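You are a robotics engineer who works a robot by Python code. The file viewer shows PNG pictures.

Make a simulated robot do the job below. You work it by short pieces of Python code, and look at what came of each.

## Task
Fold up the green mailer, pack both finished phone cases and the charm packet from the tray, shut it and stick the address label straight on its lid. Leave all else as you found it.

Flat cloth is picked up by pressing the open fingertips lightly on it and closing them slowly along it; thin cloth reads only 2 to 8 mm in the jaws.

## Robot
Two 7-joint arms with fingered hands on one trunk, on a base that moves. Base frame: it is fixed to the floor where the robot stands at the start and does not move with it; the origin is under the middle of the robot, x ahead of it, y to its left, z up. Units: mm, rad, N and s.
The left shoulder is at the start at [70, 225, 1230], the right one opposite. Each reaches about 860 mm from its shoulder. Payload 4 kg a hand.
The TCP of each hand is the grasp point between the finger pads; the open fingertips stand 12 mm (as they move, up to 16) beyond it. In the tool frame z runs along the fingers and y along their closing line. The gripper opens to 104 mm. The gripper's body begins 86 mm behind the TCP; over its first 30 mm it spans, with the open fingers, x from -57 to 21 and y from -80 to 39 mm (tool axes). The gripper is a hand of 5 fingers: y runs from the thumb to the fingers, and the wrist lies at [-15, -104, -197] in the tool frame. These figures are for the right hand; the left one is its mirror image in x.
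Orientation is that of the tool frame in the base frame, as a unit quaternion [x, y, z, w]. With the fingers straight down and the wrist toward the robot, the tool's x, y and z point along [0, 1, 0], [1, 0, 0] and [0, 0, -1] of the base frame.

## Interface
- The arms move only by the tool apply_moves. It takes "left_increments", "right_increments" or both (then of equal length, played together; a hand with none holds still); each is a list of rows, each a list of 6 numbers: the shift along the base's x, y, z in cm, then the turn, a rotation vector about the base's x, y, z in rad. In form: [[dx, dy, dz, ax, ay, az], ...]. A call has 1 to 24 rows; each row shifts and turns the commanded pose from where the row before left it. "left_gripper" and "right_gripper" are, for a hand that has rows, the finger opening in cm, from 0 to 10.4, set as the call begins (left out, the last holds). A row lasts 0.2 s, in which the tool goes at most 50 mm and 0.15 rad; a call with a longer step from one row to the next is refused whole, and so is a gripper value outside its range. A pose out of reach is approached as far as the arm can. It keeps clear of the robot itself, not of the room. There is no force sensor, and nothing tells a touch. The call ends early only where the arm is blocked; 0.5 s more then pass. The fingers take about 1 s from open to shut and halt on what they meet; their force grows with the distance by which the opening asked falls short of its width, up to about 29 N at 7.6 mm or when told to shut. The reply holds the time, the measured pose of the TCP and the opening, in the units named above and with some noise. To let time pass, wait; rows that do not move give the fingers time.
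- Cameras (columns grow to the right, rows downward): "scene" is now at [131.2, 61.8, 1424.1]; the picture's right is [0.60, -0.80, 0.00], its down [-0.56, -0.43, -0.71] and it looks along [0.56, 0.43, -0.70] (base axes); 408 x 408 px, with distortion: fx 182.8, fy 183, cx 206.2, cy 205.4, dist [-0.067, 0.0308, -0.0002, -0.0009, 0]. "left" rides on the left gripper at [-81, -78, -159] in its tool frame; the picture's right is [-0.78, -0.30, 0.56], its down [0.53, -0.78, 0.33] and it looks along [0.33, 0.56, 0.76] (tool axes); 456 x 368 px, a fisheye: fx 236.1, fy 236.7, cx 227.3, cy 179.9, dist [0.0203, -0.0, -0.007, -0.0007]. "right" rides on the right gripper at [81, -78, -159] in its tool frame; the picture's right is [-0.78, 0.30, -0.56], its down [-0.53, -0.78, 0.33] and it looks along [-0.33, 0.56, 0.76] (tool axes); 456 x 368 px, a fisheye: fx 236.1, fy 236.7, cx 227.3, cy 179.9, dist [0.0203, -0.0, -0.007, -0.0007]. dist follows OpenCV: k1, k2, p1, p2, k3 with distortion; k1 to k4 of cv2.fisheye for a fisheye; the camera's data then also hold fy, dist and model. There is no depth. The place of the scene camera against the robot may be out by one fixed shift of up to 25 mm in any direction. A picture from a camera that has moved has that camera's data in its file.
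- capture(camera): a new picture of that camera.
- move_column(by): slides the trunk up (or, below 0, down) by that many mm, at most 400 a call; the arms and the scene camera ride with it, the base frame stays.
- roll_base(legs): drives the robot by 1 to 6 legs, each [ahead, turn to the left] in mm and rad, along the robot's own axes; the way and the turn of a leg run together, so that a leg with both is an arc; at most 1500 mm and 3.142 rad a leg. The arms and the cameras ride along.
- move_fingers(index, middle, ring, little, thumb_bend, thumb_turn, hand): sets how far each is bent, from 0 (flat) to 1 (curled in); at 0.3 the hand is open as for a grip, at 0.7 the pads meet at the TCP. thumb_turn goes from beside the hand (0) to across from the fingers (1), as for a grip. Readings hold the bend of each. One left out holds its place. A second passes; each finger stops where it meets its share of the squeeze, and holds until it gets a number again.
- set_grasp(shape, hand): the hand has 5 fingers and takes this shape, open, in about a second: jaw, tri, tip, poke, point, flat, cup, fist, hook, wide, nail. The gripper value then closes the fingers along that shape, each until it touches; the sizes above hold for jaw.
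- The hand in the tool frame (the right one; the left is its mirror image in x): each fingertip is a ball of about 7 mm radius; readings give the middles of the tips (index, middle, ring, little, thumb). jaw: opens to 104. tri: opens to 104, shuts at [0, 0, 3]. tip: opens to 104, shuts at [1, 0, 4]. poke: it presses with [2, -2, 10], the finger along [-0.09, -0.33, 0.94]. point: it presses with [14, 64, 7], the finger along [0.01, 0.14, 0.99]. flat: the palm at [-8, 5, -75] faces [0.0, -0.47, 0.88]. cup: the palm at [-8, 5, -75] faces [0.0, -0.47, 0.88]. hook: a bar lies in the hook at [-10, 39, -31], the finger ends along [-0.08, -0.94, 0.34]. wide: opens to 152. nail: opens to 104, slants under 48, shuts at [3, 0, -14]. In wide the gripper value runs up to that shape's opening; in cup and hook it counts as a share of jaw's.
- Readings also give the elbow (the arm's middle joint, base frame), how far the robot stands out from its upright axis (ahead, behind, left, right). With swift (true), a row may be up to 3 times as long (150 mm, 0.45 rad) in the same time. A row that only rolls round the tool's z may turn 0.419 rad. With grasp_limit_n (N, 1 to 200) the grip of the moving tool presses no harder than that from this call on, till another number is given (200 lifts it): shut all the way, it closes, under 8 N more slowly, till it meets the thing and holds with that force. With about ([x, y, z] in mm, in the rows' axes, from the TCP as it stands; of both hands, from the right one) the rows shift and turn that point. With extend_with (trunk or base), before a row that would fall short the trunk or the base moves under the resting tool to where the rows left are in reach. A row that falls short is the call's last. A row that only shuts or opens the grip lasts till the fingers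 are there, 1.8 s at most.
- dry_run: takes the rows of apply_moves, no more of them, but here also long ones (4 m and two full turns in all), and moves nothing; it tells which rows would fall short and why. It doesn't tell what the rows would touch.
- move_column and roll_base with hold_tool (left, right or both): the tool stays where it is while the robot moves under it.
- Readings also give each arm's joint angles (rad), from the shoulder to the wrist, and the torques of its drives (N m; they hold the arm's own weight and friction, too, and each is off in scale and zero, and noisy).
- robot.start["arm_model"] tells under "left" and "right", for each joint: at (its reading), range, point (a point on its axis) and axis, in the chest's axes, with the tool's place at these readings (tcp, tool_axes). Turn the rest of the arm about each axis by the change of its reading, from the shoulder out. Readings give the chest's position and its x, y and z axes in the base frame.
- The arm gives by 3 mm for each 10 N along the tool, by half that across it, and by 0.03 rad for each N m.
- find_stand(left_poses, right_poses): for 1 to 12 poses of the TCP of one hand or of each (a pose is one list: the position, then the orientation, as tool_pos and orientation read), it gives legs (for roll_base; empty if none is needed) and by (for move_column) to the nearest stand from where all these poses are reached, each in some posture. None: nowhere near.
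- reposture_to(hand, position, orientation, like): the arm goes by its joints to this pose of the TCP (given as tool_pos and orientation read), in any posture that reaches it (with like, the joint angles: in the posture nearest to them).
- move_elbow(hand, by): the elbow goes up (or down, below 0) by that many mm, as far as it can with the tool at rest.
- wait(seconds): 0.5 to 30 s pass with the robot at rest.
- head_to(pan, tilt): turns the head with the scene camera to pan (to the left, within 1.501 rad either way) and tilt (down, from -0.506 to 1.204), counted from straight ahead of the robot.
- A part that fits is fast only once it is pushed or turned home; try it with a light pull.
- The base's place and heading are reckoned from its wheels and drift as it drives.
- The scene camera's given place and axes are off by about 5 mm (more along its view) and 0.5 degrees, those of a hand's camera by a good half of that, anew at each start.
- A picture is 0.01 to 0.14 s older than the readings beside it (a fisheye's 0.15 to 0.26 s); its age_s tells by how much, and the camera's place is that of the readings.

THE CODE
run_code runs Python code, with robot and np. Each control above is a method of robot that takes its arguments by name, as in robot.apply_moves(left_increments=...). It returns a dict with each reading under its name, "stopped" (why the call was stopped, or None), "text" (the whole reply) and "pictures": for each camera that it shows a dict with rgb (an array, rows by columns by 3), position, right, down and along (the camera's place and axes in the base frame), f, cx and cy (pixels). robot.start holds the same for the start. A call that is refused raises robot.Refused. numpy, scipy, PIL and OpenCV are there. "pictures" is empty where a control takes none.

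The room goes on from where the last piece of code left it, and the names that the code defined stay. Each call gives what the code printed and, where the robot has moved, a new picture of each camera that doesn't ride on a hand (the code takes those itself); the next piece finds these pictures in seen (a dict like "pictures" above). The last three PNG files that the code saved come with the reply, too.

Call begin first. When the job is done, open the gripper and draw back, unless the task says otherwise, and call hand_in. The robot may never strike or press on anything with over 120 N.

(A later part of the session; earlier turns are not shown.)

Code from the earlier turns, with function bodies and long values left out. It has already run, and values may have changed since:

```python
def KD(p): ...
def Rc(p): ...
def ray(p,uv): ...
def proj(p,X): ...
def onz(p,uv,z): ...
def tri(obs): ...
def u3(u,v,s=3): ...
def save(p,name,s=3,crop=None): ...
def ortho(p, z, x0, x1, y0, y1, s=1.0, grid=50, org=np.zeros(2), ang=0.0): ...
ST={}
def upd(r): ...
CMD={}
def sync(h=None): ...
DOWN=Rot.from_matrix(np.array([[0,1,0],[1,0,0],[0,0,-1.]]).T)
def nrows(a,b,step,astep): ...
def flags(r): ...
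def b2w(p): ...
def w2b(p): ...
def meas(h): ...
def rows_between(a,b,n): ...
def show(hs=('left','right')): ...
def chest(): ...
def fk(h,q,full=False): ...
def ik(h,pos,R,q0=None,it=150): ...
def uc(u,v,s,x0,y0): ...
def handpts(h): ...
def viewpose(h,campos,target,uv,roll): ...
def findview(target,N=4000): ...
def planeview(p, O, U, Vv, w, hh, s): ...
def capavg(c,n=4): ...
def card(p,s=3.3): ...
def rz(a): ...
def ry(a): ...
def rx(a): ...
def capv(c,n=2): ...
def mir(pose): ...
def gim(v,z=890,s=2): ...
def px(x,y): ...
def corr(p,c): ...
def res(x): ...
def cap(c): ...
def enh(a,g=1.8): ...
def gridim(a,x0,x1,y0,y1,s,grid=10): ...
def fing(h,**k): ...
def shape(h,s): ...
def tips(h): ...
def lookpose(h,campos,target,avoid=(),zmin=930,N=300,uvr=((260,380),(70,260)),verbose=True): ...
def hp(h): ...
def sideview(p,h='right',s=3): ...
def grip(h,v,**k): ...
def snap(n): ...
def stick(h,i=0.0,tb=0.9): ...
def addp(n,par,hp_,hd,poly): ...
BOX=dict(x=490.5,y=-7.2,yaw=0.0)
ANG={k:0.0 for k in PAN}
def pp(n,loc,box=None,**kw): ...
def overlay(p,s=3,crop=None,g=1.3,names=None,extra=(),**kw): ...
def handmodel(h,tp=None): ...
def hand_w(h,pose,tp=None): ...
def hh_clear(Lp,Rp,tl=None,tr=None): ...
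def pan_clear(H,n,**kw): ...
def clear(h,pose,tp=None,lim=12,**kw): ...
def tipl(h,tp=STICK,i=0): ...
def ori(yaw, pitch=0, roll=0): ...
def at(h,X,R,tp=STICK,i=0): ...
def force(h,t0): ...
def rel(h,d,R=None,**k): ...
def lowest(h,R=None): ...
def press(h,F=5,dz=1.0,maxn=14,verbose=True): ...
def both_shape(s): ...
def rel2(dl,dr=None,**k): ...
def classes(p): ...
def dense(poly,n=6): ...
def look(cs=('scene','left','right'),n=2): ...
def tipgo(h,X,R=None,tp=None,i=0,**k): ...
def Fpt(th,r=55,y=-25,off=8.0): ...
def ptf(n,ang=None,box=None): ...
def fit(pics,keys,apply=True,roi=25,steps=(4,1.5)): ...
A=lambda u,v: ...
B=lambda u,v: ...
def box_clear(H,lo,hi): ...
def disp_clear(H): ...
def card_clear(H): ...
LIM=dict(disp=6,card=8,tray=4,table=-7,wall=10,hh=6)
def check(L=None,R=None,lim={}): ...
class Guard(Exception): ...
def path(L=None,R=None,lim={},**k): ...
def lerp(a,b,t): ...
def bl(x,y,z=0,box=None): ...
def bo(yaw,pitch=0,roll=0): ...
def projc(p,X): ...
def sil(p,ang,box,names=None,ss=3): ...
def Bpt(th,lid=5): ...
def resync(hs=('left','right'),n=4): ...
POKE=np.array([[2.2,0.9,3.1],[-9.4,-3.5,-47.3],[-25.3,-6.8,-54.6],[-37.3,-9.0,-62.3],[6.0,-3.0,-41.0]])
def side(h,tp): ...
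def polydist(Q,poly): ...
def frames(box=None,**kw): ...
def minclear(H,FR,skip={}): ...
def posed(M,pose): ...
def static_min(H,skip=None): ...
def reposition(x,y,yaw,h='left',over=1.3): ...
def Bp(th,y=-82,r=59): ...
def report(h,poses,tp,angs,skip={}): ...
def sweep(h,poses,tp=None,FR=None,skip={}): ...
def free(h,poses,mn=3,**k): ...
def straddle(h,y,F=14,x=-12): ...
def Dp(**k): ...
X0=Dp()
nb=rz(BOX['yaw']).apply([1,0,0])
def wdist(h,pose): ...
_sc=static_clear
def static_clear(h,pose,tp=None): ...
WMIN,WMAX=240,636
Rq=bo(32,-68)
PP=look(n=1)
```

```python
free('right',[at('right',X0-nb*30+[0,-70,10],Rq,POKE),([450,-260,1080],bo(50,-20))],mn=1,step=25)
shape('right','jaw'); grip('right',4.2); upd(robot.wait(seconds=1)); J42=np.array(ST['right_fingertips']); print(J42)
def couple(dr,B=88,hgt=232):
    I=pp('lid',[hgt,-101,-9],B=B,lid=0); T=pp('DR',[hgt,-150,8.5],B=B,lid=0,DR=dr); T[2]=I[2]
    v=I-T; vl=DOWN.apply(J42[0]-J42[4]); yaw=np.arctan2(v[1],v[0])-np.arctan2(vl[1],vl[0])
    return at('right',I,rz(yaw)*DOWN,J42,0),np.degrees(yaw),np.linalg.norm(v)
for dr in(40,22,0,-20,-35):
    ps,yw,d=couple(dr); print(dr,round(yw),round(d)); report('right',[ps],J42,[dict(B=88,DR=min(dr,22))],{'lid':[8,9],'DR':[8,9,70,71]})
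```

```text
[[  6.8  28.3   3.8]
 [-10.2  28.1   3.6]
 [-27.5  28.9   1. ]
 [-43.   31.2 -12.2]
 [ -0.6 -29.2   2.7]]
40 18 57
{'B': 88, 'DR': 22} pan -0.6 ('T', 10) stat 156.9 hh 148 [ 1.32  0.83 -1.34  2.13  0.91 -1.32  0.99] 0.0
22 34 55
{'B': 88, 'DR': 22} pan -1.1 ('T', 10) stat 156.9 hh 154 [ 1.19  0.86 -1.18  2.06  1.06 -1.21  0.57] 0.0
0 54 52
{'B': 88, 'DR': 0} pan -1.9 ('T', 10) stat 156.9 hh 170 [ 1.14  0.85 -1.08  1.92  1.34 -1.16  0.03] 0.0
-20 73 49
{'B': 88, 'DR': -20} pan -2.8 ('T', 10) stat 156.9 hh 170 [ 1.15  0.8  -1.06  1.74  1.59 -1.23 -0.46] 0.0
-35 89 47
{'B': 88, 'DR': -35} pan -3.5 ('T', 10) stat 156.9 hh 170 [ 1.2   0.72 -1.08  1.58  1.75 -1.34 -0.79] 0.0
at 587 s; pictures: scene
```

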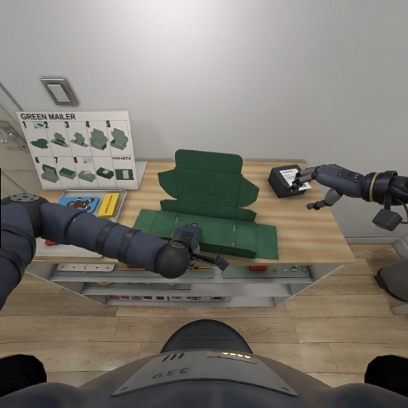

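```python
grip('right',3.3); upd(robot.wait(seconds=0.7)); J33=np.array(ST['right_fingertips'])
def couple(dr,B=88,hgt=232,off=9):
    I=pp('lid',[hgt,-103,-off],B=B,lid=0); T=pp('DR',[hgt,-148,8.5],B=B,lid=0,DR=dr)
    R0=ori(0,-8); v=I-T; vl=R0.apply(J33[0]-J33[4]); yaw=np.arctan2(v[1],v[0])-np.arctan2(vl[1],vl[0])
    return at('right',I,rz(yaw)*R0,J33,0)
for dr in(22,0,-32):
    report('right',[couple(dr)],J33,[dict(B=88,DR=dr)],{'lid':[8,9],'DR':[8,9,70,71]})
p0=couple(42,B=83,off=13); print(sweep('right',[(p0[0]+[0,-25,60],p0[1]),p0]))
free('right',[(p0[0]+[0,-25,60],p0[1]),p0],mn=0,step=20)
path(R=[couple(22,B=87),couple(0),couple(-18),couple(-32)],step=5,astep=0.06)
PP=look(n=1); ANG.update(B=88,DR=-30); fit(PP,['B','lid','DR'],roi=50)
overlay(PP[2],2).save('a.png'); overlay(PP[1],2).save('b.png');overlay(PP[0],5,(100,110,320,300)).save('c.png')
```

```text
{'B': 88, 'DR': 22} pan -1.4 ('T', 10) stat 151.7 hh 136 [ 0.99  0.88 -1.01  2.14  0.88 -1.17  0.61] 0.0
{'B': 88, 'DR': 0} pan -0.6 ('T', 1) stat 151.7 hh 166 [ 0.94  0.87 -0.9   1.98  1.25 -1.08  0.02] 0.0
{'B': 88, 'DR': -32} pan -2.4 ('T', 3) stat 151.7 hh 171 [ 1.03  0.74 -0.9   1.62  1.73 -1.29 -0.79] 0.0
(np.float64(-3.5), 'T', 10, 1, 9, 9)
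Traceback (most recent call last):
  File "code75", line 10, in <module>
    free('right',[(p0[0]+[0,-25,60],p0[1]),p0],mn=0,step=20)
    ~~~~^^^^^^^^^^^^^^^^^^^^^^^^^^^^^^^^^^^^^^^^^^^^^^^^^^^^
  File "code67", line 13, in free
    if c[0]<mn: raise Guard('mailer '+str(c))
                ^^^^^^^^^^^^^^^^^^^^^^^^^^^^^
Guard: mailer (np.float64(-3.5), 'T', 10, 1, 9, 9)
at 588 s; pictures: scene
```

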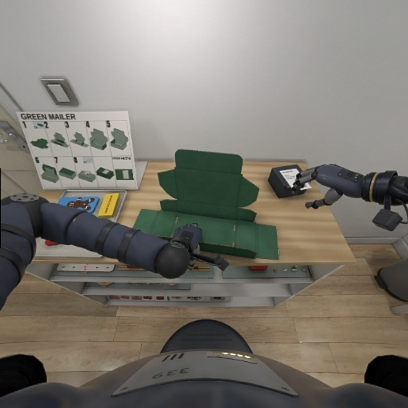

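```python
def couple(dr,B=88,hgt=232,off=9):
    I=pp('lid',[hgt,-103,-off],B=B,lid=0); T=pp('DR',[hgt,-147,8.5],B=B,lid=0,DR=dr)
    Rb=rz(BOX['yaw'])*rx(np.radians(14)); v=Rb.inv().apply(I-T); vl=DOWN.apply(J33[0]-J33[4]); yaw=np.arctan2(v[1],v[0])-np.arctan2(vl[1],vl[0])
    return at('right',I,Rb*rz(yaw)*DOWN,J33,0)
for dr in(22,0,-32):
    report('right',[couple(dr)],J33,[dict(B=88,DR=dr)],{'lid':[8,9],'DR':[8,9,70,71]})
p0=couple(42,B=83,off=13); print(sweep('right',[(p0[0]+[0,-25,60],p0[1]),p0]))
free('right',[(p0[0]+[0,-25,60],p0[1]),p0],mn=0,step=20)
path(R=[couple(22,B=87),couple(0),couple(-18),couple(-32)],step=5,astep=0.06)
PP=look(n=1); ANG.update(B=88,DR=-30); fit(PP,['B','lid','DR'],roi=50)
overlay(PP[2],2).save('a.png'); overlay(PP[1],2).save('b.png');overlay(PP[0],5,(100,110,320,300)).save('c.png')
```

```text
{'B': 88, 'DR': 22} pan 1.2 ('DR', 69) stat 149.9 hh 160 [ 0.85  0.89 -0.86  2.09  1.02 -1.08  0.55] 0.0
{'B': 88, 'DR': 0} pan 2.8 ('DR', 69) stat 147.6 hh 171 [ 0.81  0.86 -0.76  1.94  1.35 -1.04 -0.05] 0.0
{'B': 88, 'DR': -32} pan -2.1 ('T', 4) stat 146.9 hh 171 [ 0.9   0.73 -0.75  1.63  1.74 -1.28 -0.86] 0.0
(np.float64(5.1), 'lid', 9, 1, 9, 9)
fit 2658 -> 1742 {'B': 88.3, 'lid': 1.9, 'DR': -33.5}
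at 599 s; pictures: scene, a.png, b.png, c.png
```

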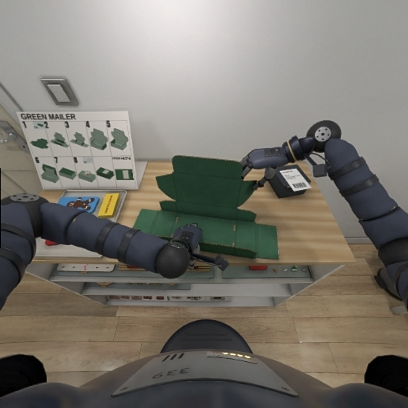

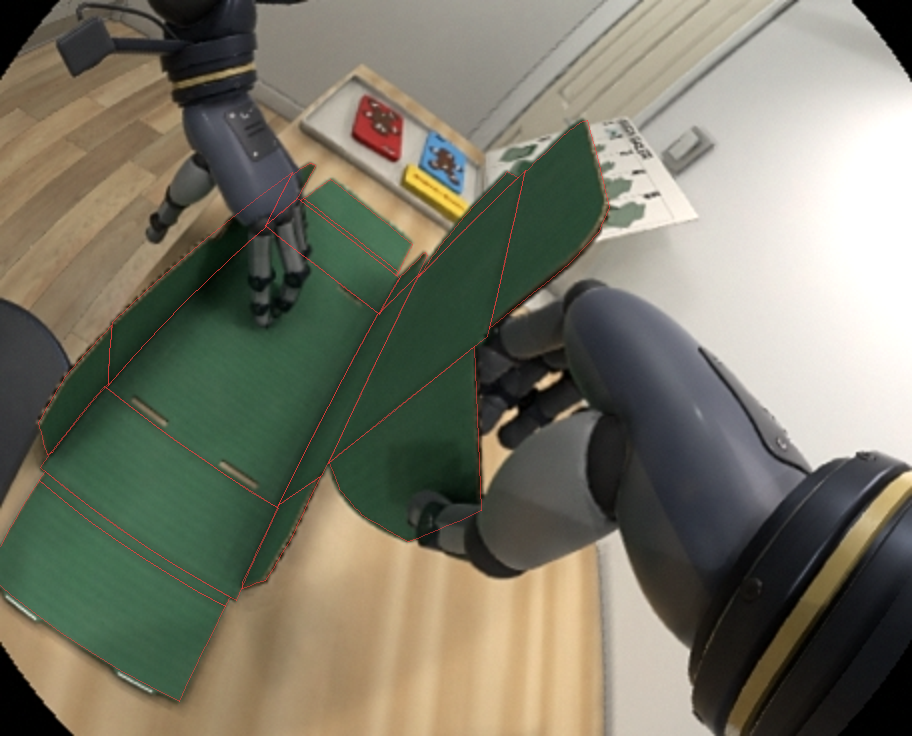

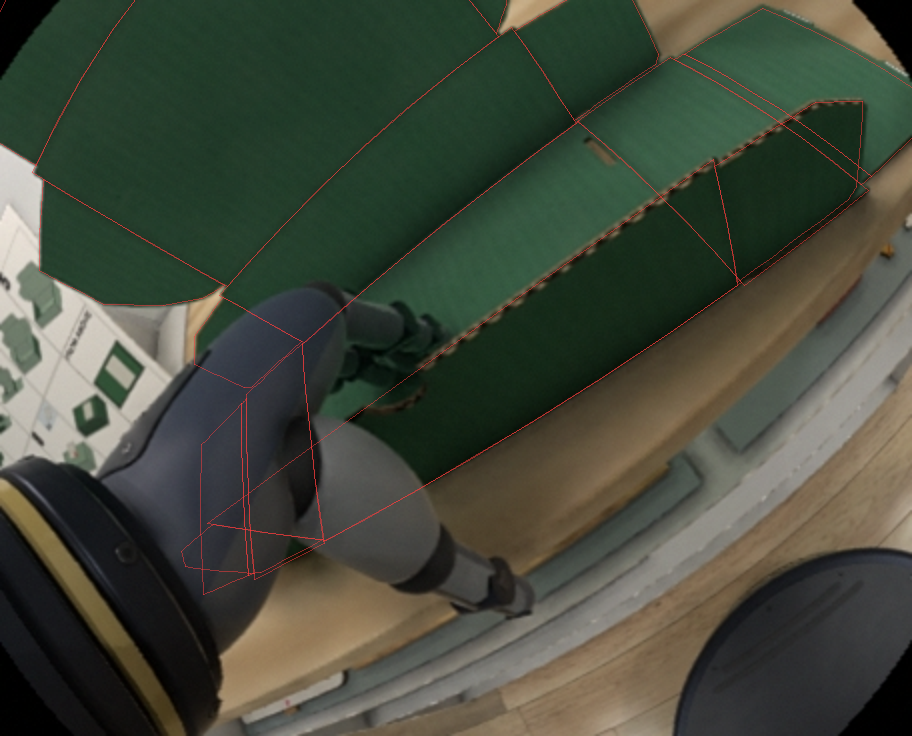

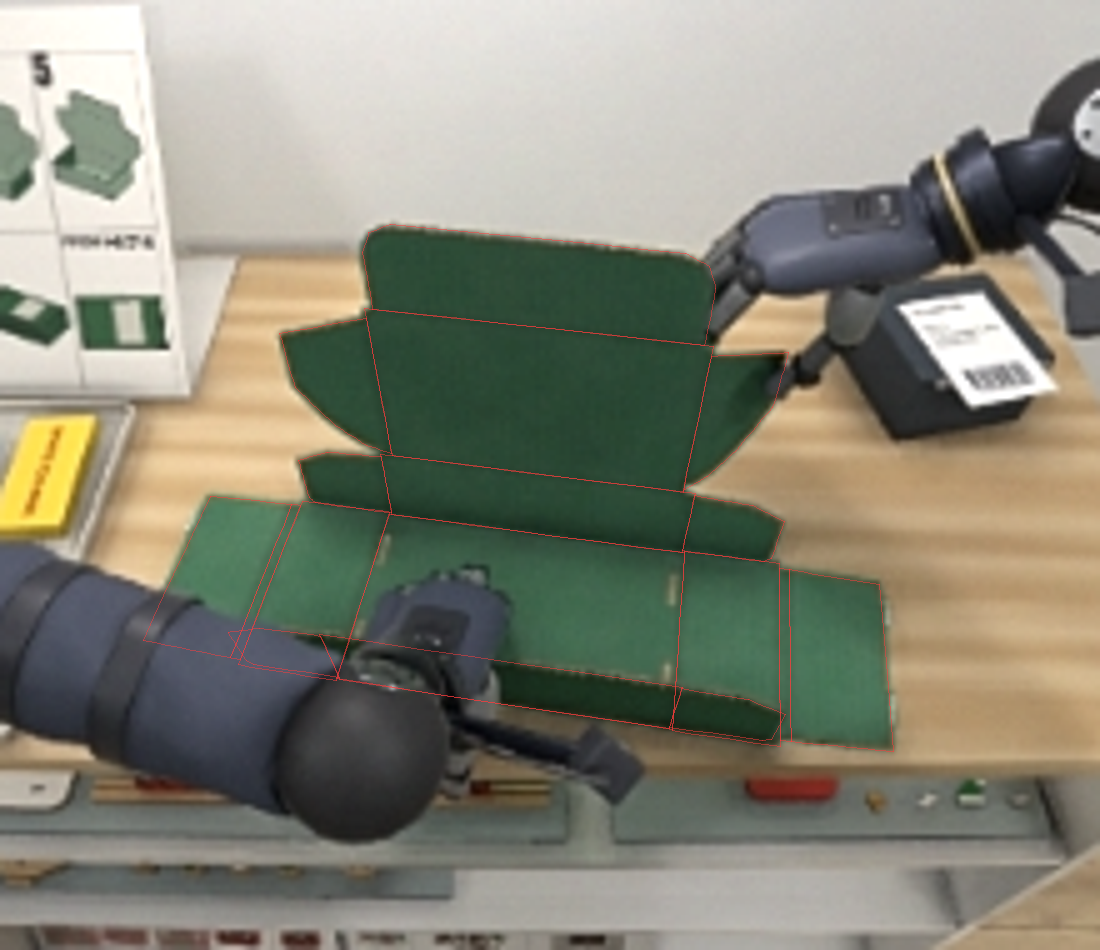

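```python
p1=couple(25,B=87,off=13)
path(R=[couple(-15),couple(5),p1],step=6,astep=0.07)
path(R=[(p1[0]+[0,-25,60],p1[1])],step=20); path(R=[([470,-290,1040],bo(65,0))])
PP=look(n=1); ANG.update(B=88,DR=0); fit(PP,['x','y','yaw','B','lid','DR','DL'],roi=50)
overlay(PP[2],3).save('a.png'); overlay(PP[1],2).save('b.png')
```

```text
fit 2486 -> 1297 {'x': 461.9, 'y': 6.2, 'yaw': -0.157, 'B': 87.5, 'lid': 2.1, 'DR': -14.7, 'DL': 0.7}
at 608 s; pictures: scene, a.png, b.png
```

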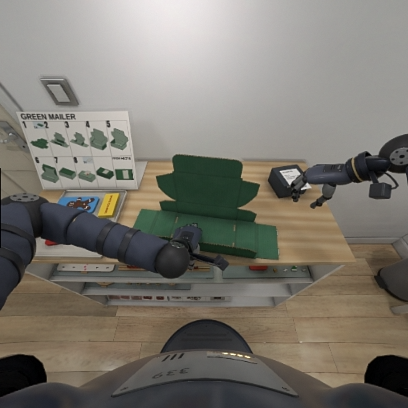

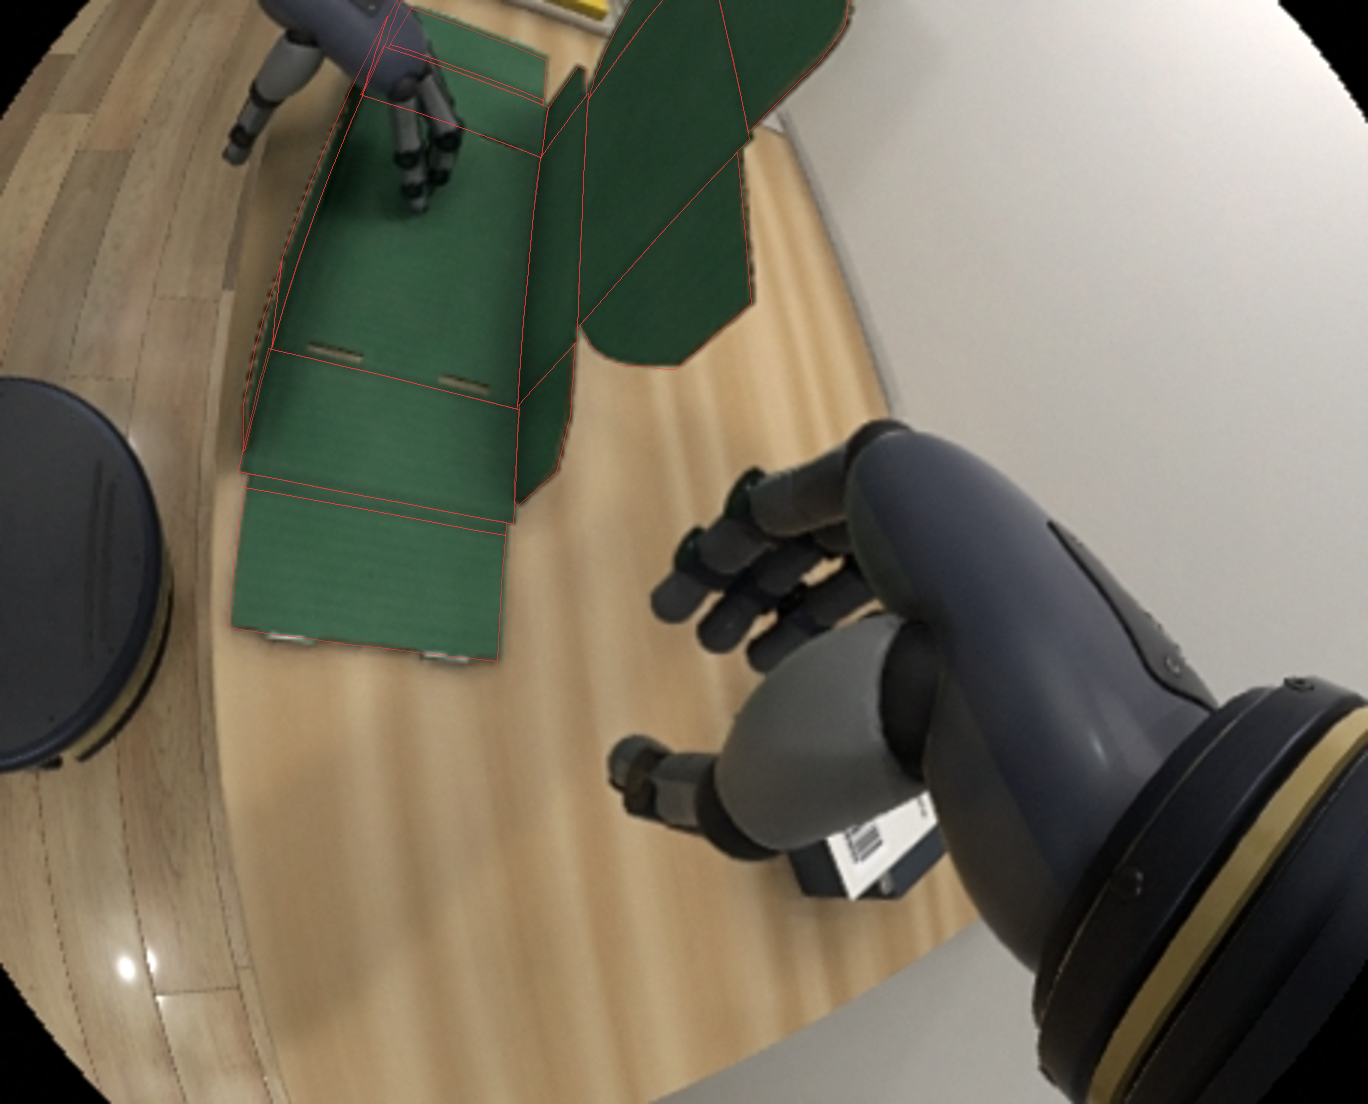

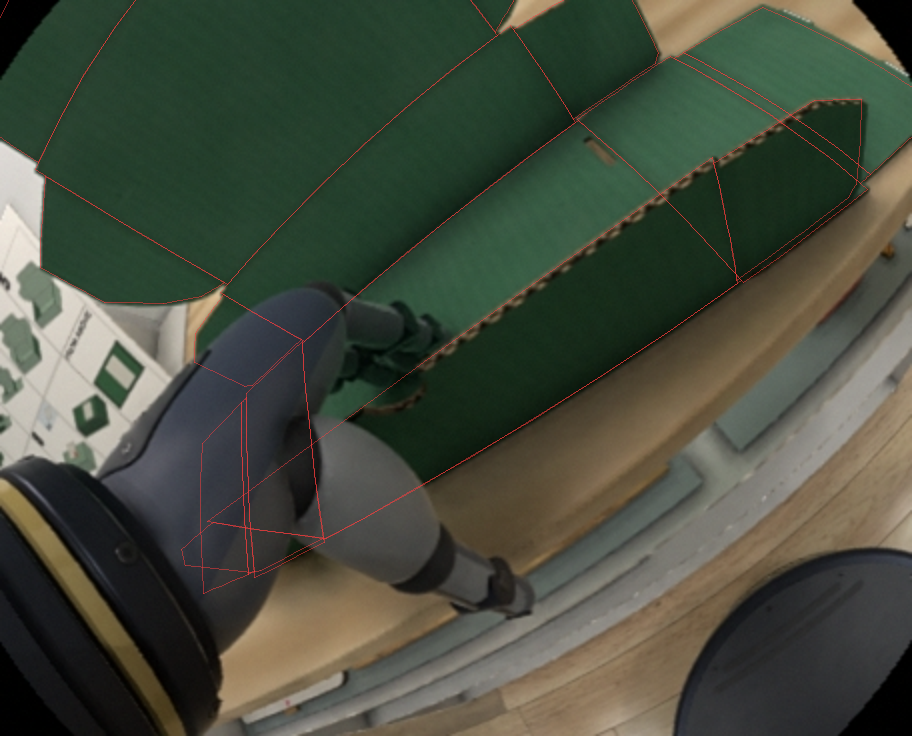

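```python
stick('right',0,1.0); STICK=np.array(ST['right_fingertips']); print(STICK)
def Cp(n,th,r=50,hh=36,off=8.5):
    sx=1 if n[0]=='B' else -1; sy=1 if n[1]=='L' else -1
    return pp(n,[sx*(69+hh),sy*(109.5+r),-off],**{n:th})
def cpose(n,th,yw,pt=4,**k):
    h='left' if n[1]=='L' else 'right'; s=-1 if h=='left' else 1
    return at(h,Cp(n,th,**k),bo(yw*s,pt),STICK)
ARCB=[(-12,88),(0,88),(30,85),(60,78),(90,72),(110,65),(125,60)]
report('right',[cpose('BR',t,y) for t,y in ARCB],STICK,[dict(BR=max(t,0)) for t,y in ARCB],{'BR':[8,9]})
ARCF=[(-12,60),(0,60),(30,62),(60,70),(90,82),(110,92),(125,100)]
report('right',[cpose('FR',t,y) for t,y in ARCF],STICK,[dict(FR=max(t,0),BR=88) for t,y in ARCF],{'FR':[8,9]})
```

```text
[[ 11.8  95.2 -23.8]
 [-10.   -7.  -57.1]
 [-23.   -9.8 -63.3]
 [-33.7 -15.5 -58.3]
 [ 10.9  36.5 -34.1]]
{'BR': 0} pan 10.2 ('BR', 7) stat 29.4 hh 183 [ 0.77  0.88 -0.88  1.52  1.58 -1.23 -1.01] 0.0
{'BR': 0} pan 0.4 ('BR', 7) stat 29.9 hh 181 [ 0.74  0.91 -0.87  1.56  1.58 -1.22 -0.99] 0.0
{'BR': 30} pan 5.5 ('BR', 7) stat 31.0 hh 167 [ 0.65  0.98 -0.82  1.72  1.53 -1.16 -0.86] 0.0
{'BR': 60} pan 9.0 ('BR', 7) stat 32.0 hh 146 [ 0.55  1.02 -0.79  1.9   1.4  -1.08 -0.61] 0.0
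{'BR': 90} pan 11.4 ('BR', 7) stat 32.5 hh 120 [ 0.52  1.02 -0.81  2.01  1.25 -1.05 -0.36] 0.0
{'BR': 110} pan 11.8 ('BR', 7) stat 32.5 hh 103 [ 0.51  0.99 -0.85  2.09  1.08 -1.04 -0.11] 0.0
{'BR': 125} pan 11.8 ('BR', 7) stat 32.3 hh 88 [ 0.53  0.96 -0.89  2.12  0.96 -1.06  0.06] 0.0
{'FR': 0, 'BR': 88} pan 13.6 ('FR', 7) stat 29.6 hh 123 [-0.01  1.34 -0.64  2.45  0.81 -0.8   0.19] 0.0
{'FR': 0, 'BR': 88} pan 3.7 ('FR', 7) stat 29.8 hh 128 [ 0.    1.33 -0.62  2.42  0.86 -0.8   0.14] 0.0
{'FR': 30, 'BR': 88} pan 8.2 ('FR', 7) stat 31.2 hh 139 [ 0.09  1.26 -0.61  2.34  1.   -0.87 -0.01] 0.0
{'FR': 60, 'BR': 88} pan 10.6 ('FR', 7) stat 32.3 hh 138 [ 0.26  1.15 -0.66  2.2   1.18 -0.98 -0.28] 0.0
{'FR': 90, 'BR': 88} pan 11.6 ('FR', 7) stat 32.9 hh 114 [ 0.51  1.04 -0.82  2.04  1.34 -1.07 -0.54] 0.0
{'FR': 110, 'BR': 88} pan 11.7 ('FR', 7) stat 32.9 hh 96 [ 0.66  0.96 -0.94  1.93  1.45 -1.13 -0.73] 0.0
{'FR': 125, 'BR': 88} pan 11.5 ('FR', 7) stat 32.6 hh 83 [ 0.76  0.9  -1.02  1.85  1.51 -1.18 -0.86] 0.0
at 618 s; pictures: scene
```

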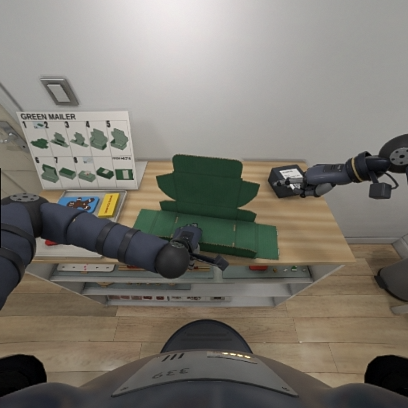

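```python
def foldflap(n,arc,back=(100,80,60),hh=24,pt=9):
    h='left' if n[1]=='L' else 'right'; s=-1 if h=='left' else 1; K=h[0].upper()
    P=[cpose(n,t,y,pt,hh=hh) for t,y in arc]
    pre=(P[0][0]+rz(BOX['yaw']).apply([0,-35*s,0]),P[0][1]); pre2=(pre[0]+rz(BOX['yaw']).apply([0,-15*s,65]),pre[1])
    free(h,[pre2,pre,P[0]],step=25)
    t0=np.array(ST[h+'_joint torques'])
    for (t,y),p in zip(arc[1:],P[1:]):
        path(**{K:[p]},step=7,astep=0.06); print(t,(meas(h)[0]-p[0]).round(1),ST[h+'_fingertips'][0],force(h,t0).round(1))
    pic=[cap(c) for c in('left','right')]
    path(**{K:[cpose(n,t,arc[-1][1]+(75-arc[-1][1])*k/2,pt,hh=hh) for k,t in enumerate(back)]},step=8)
    return pic
ARCB=[(-14,86),(0,86),(30,84),(60,78),(90,72),(108,66),(122,62)]
pic=foldflap('BR',ARCB)
overlay(pic[1],2,BR=122).save('a.png')
PP=look(n=1); ANG['BR']=88
overlay(PP[2],3).save('b.png'); overlay(PP[1],3).save('c.png')
```

```text
0 [1.2 0.4 2.3] [11.8, 95.2, -23.8] [ 0.2 -0.5  1.7]
30 [2.3 0.3 2.9] [10.0, 95.7, -25.0] [ 2.1 -1.7  3.3]
60 [1.5 0.1 1.6] [19.0, 100.5, -31.0] [ 0.2 -2.7  4.9]
90 [2.  0.9 0.9] [1.9, 99.4, -29.2] [-1.6 -2.5  6.3]
108 [ 2.2 -0.7  1.2] [15.5, 91.2, -18.3] [-1.  -2.4  5.4]
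122 [2.1 0.7 2.3] [20.8, 91.4, -20.6] [-2.9 -3.9  7.8]
at 636 s; pictures: scene, a.png, b.png, c.png
```

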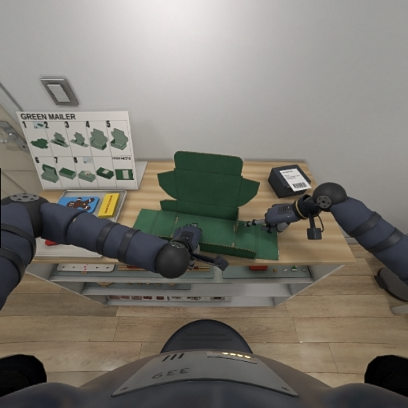

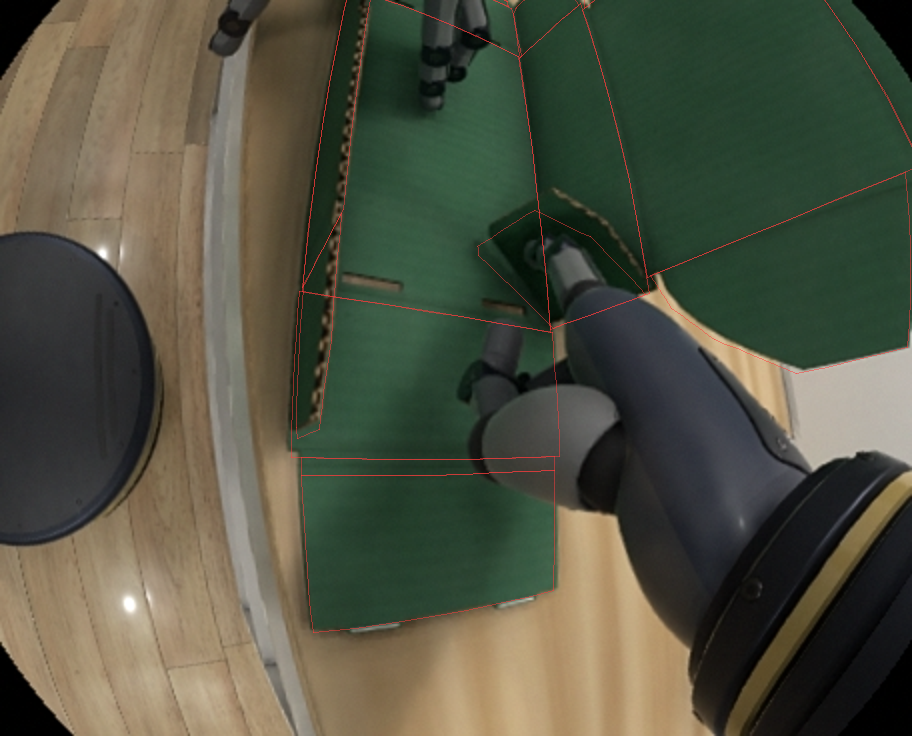

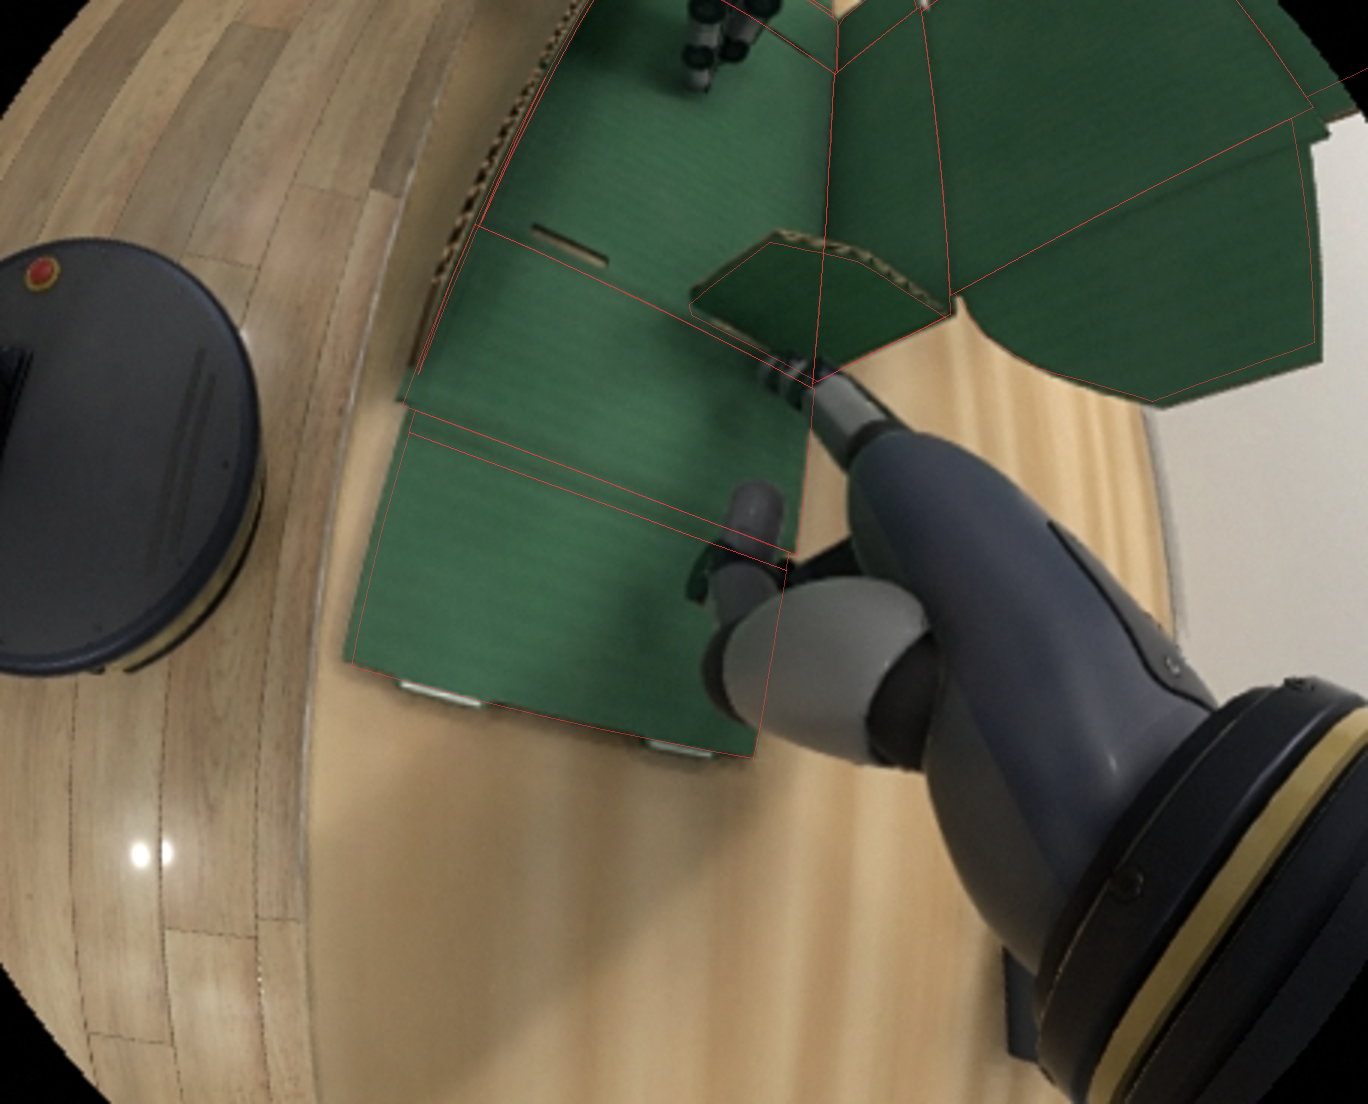

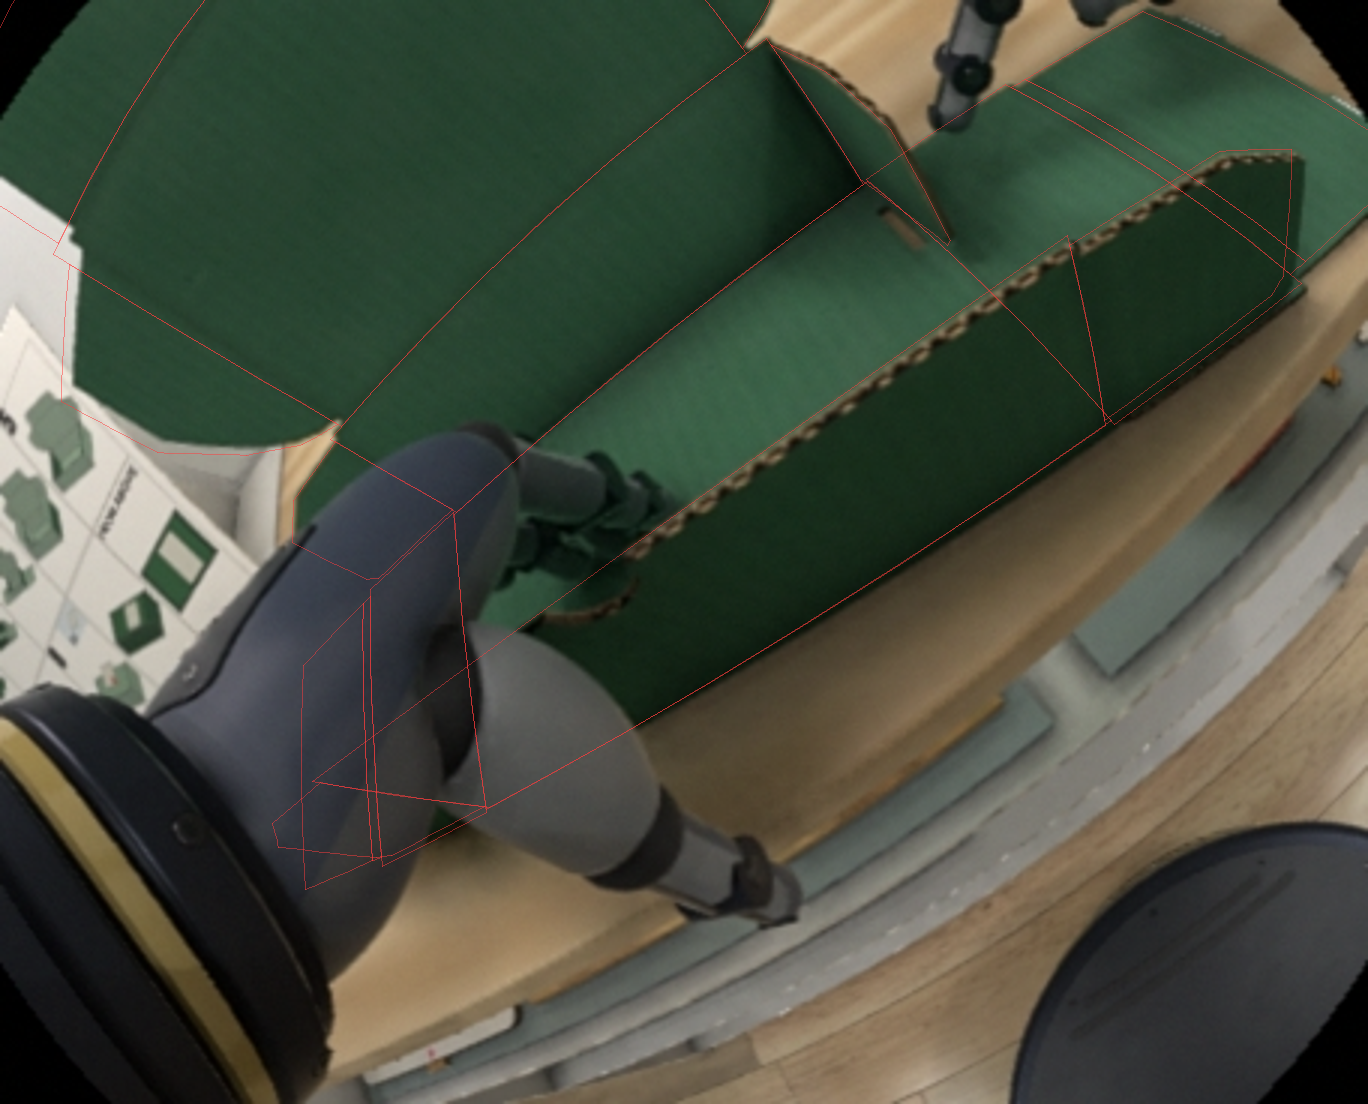

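```python
fit(PP,['x','y','yaw','B','lid'],roi=30,steps=(2,))
free('right',[(CMD['right'][0]+rz(BOX['yaw']).apply([0,-50,60]),None)],step=25)
fing('right',index=0.1); upd(robot.wait(seconds=1)); STICK=np.array(ST['right_fingertips']); print(STICK[0])
ARCF=[(-16,66),(0,66),(30,68),(60,74),(90,84),(108,92),(120,98)]
report('right',[cpose('FR',t,y,-2,hh=24) for t,y in ARCF],STICK,[dict(FR=max(t,0)) for t,y in ARCF],{'FR':[8,9]})
pic=foldflap('FR',ARCF,pt=-2)
overlay(pic[1],2,FR=120).save('a.png')
PP=look(n=1); ANG['FR']=88
overlay(PP[2],3).save('b.png'); overlay(PP[1],3).save('c.png')
```

```text
fit 4290 -> 1569 {'x': 461.0, 'y': 6.6, 'yaw': -0.164, 'B': 83.7, 'lid': 2.3}
[  9.3  85.  -13.1]
{'FR': 0} pan 15.8 ('FR', 7) stat 18.8 hh 125 [-0.04  1.33 -0.66  2.38  0.88 -0.63 -0.  ] 0.0
{'FR': 0} pan 2.3 ('FR', 7) stat 17.8 hh 133 [-0.02  1.32 -0.63  2.35  0.96 -0.64 -0.07] 0.0
{'FR': 30} pan 6.8 ('FR', 7) stat 19.2 hh 143 [ 0.03  1.23 -0.57  2.26  1.12 -0.74 -0.26] 0.0
{'FR': 60} pan 9.5 ('FR', 7) stat 20.3 hh 138 [ 0.14  1.08 -0.54  2.15  1.25 -0.92 -0.48] 0.0
{'FR': 90} pan 10.5 ('FR', 7) stat 20.9 hh 113 [ 0.36  0.98 -0.69  2.01  1.38 -1.03 -0.68] 0.0
{'FR': 108} pan 10.6 ('FR', 7) stat 20.9 hh 97 [ 0.51  0.93 -0.8   1.91  1.47 -1.09 -0.81] 0.0
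{'FR': 120} pan 10.5 ('FR', 7) stat 20.8 hh 87 [ 0.6   0.88 -0.87  1.85  1.52 -1.14 -0.91] 0.0
0 [ 2.1 -0.1  1.1] [9.3, 85.0, -13.1] [-1.7  0.8  1. ]
30 [1.7 1.5 1. ] [6.4, 81.4, -9.9] [-1.6  2.2 -1.7]
60 [1.7 1.3 1.9] [14.8, 81.7, -10.4] [-0.9  0.9 -3.2]
90 [2.5 0.1 2.7] [21.2, 91.9, -19.9] [-0.4  0.  -4.8]
108 [ 2.  -0.9  2. ] [21.3, 93.6, -21.6] [-0.3  0.4 -4.4]
120 [2.1 1.1 2. ] [24.3, 93.5, -22.7] [ 0.3 -0.9 -5.9]
at 657 s; pictures: scene, a.png, b.png, c.png
```

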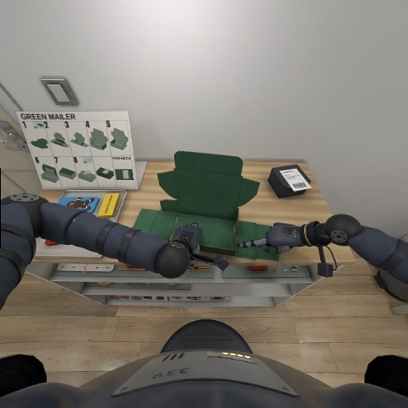

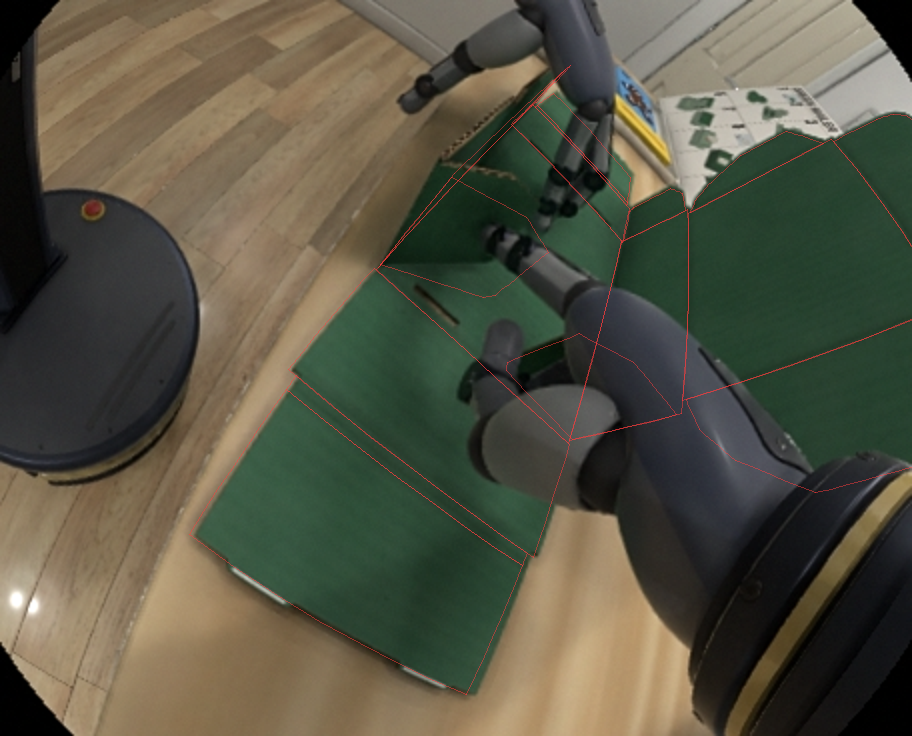

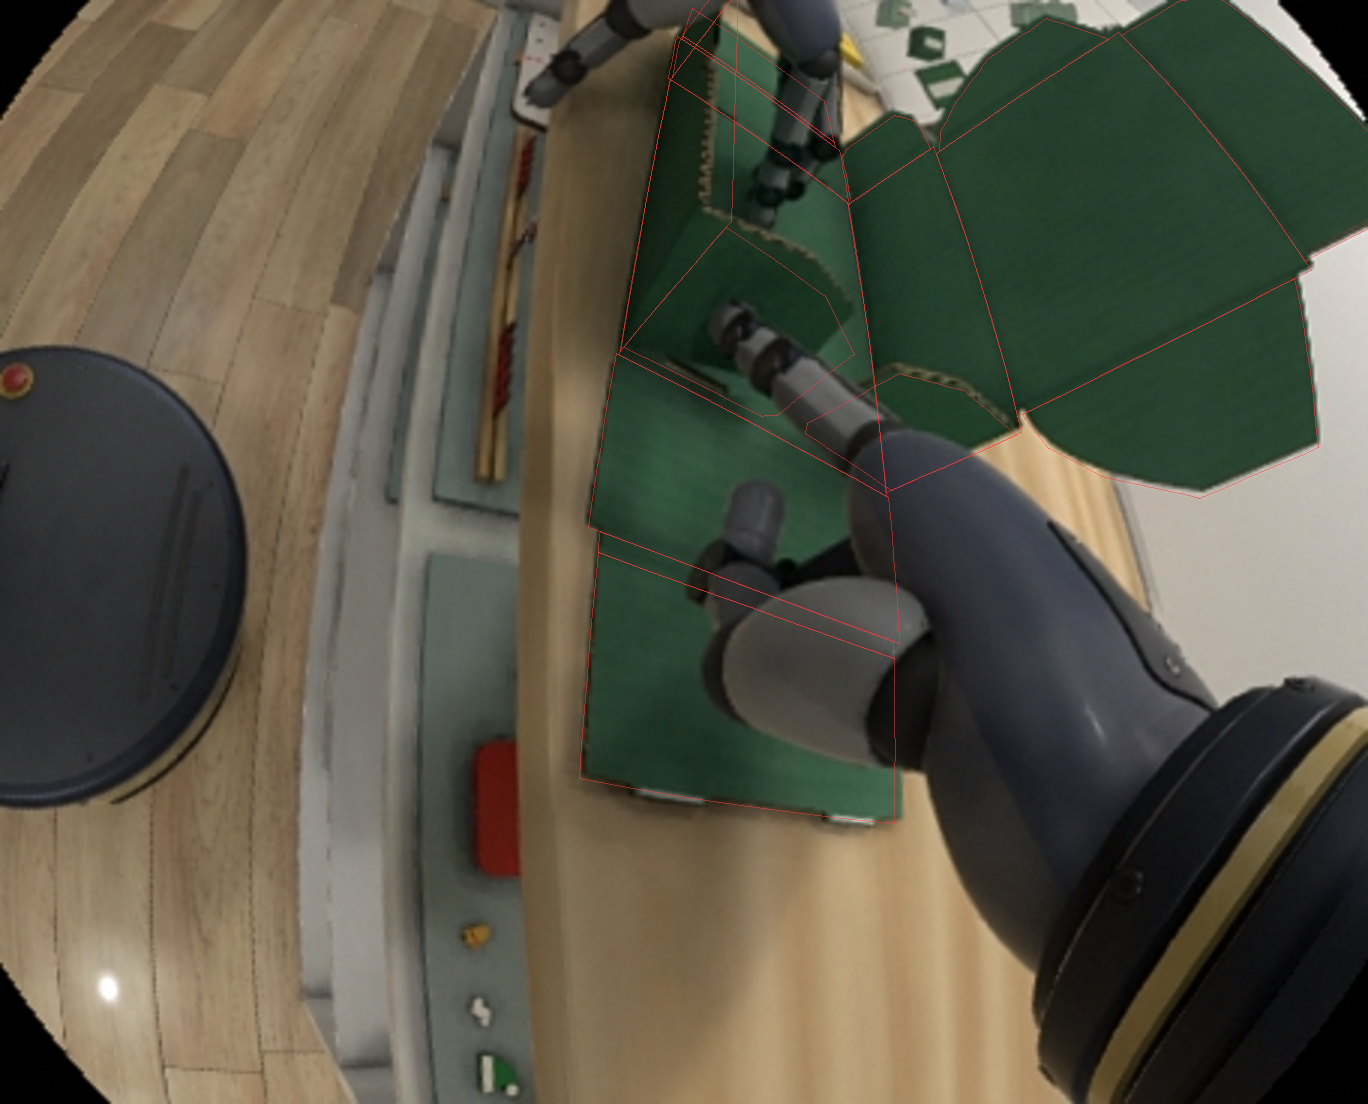

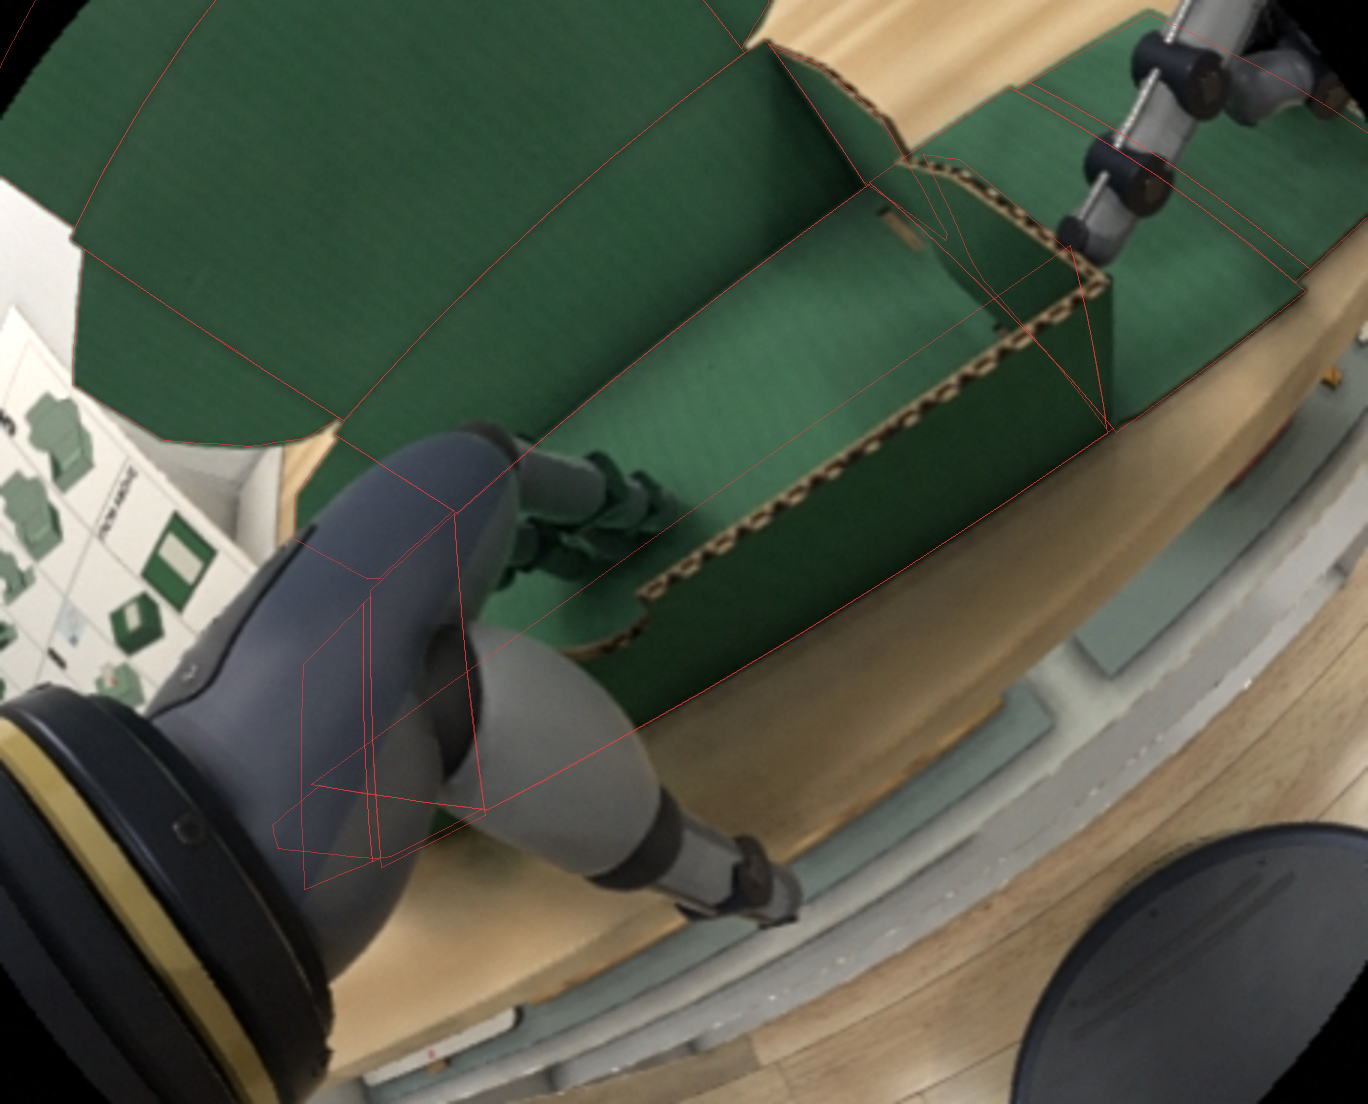

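```python
ANG.update(F=79,FR=96,BR=89)
path(R=[(CMD['right'][0]+rz(BOX['yaw']).apply([0,-45,20]),None),([480,-330,1030],bo(65,0))],step=25)
shape('right','jaw'); robot.wait(seconds=0.7); shape('right','point'); upd(robot.wait(seconds=1)); print(ST['right_fingertips'])
rel('left',[0,0,20],step=10)
ANG['F']=86
reposition(434,0,-0.23)
PP=look(n=1); fit(PP,['x','y','yaw','B','lid'],roi=60,steps=(6,2))
overlay(PP[2],3).save('a.png'); overlay(PP[1],3).save('b.png')
```

```text
[[14.4, 62.3, -0.1], [-9.5, -7.4, -57.3], [-25.3, -9.8, -63.4], [-37.5, -10.0, -67.2], [17.1, 30.7, -27.3]]
fit 5533 -> 1293 {'x': 433.2, 'y': 4.2, 'yaw': -0.181, 'B': 84.1, 'lid': 2.6}
at 679 s; pictures: scene, a.png, b.png
```

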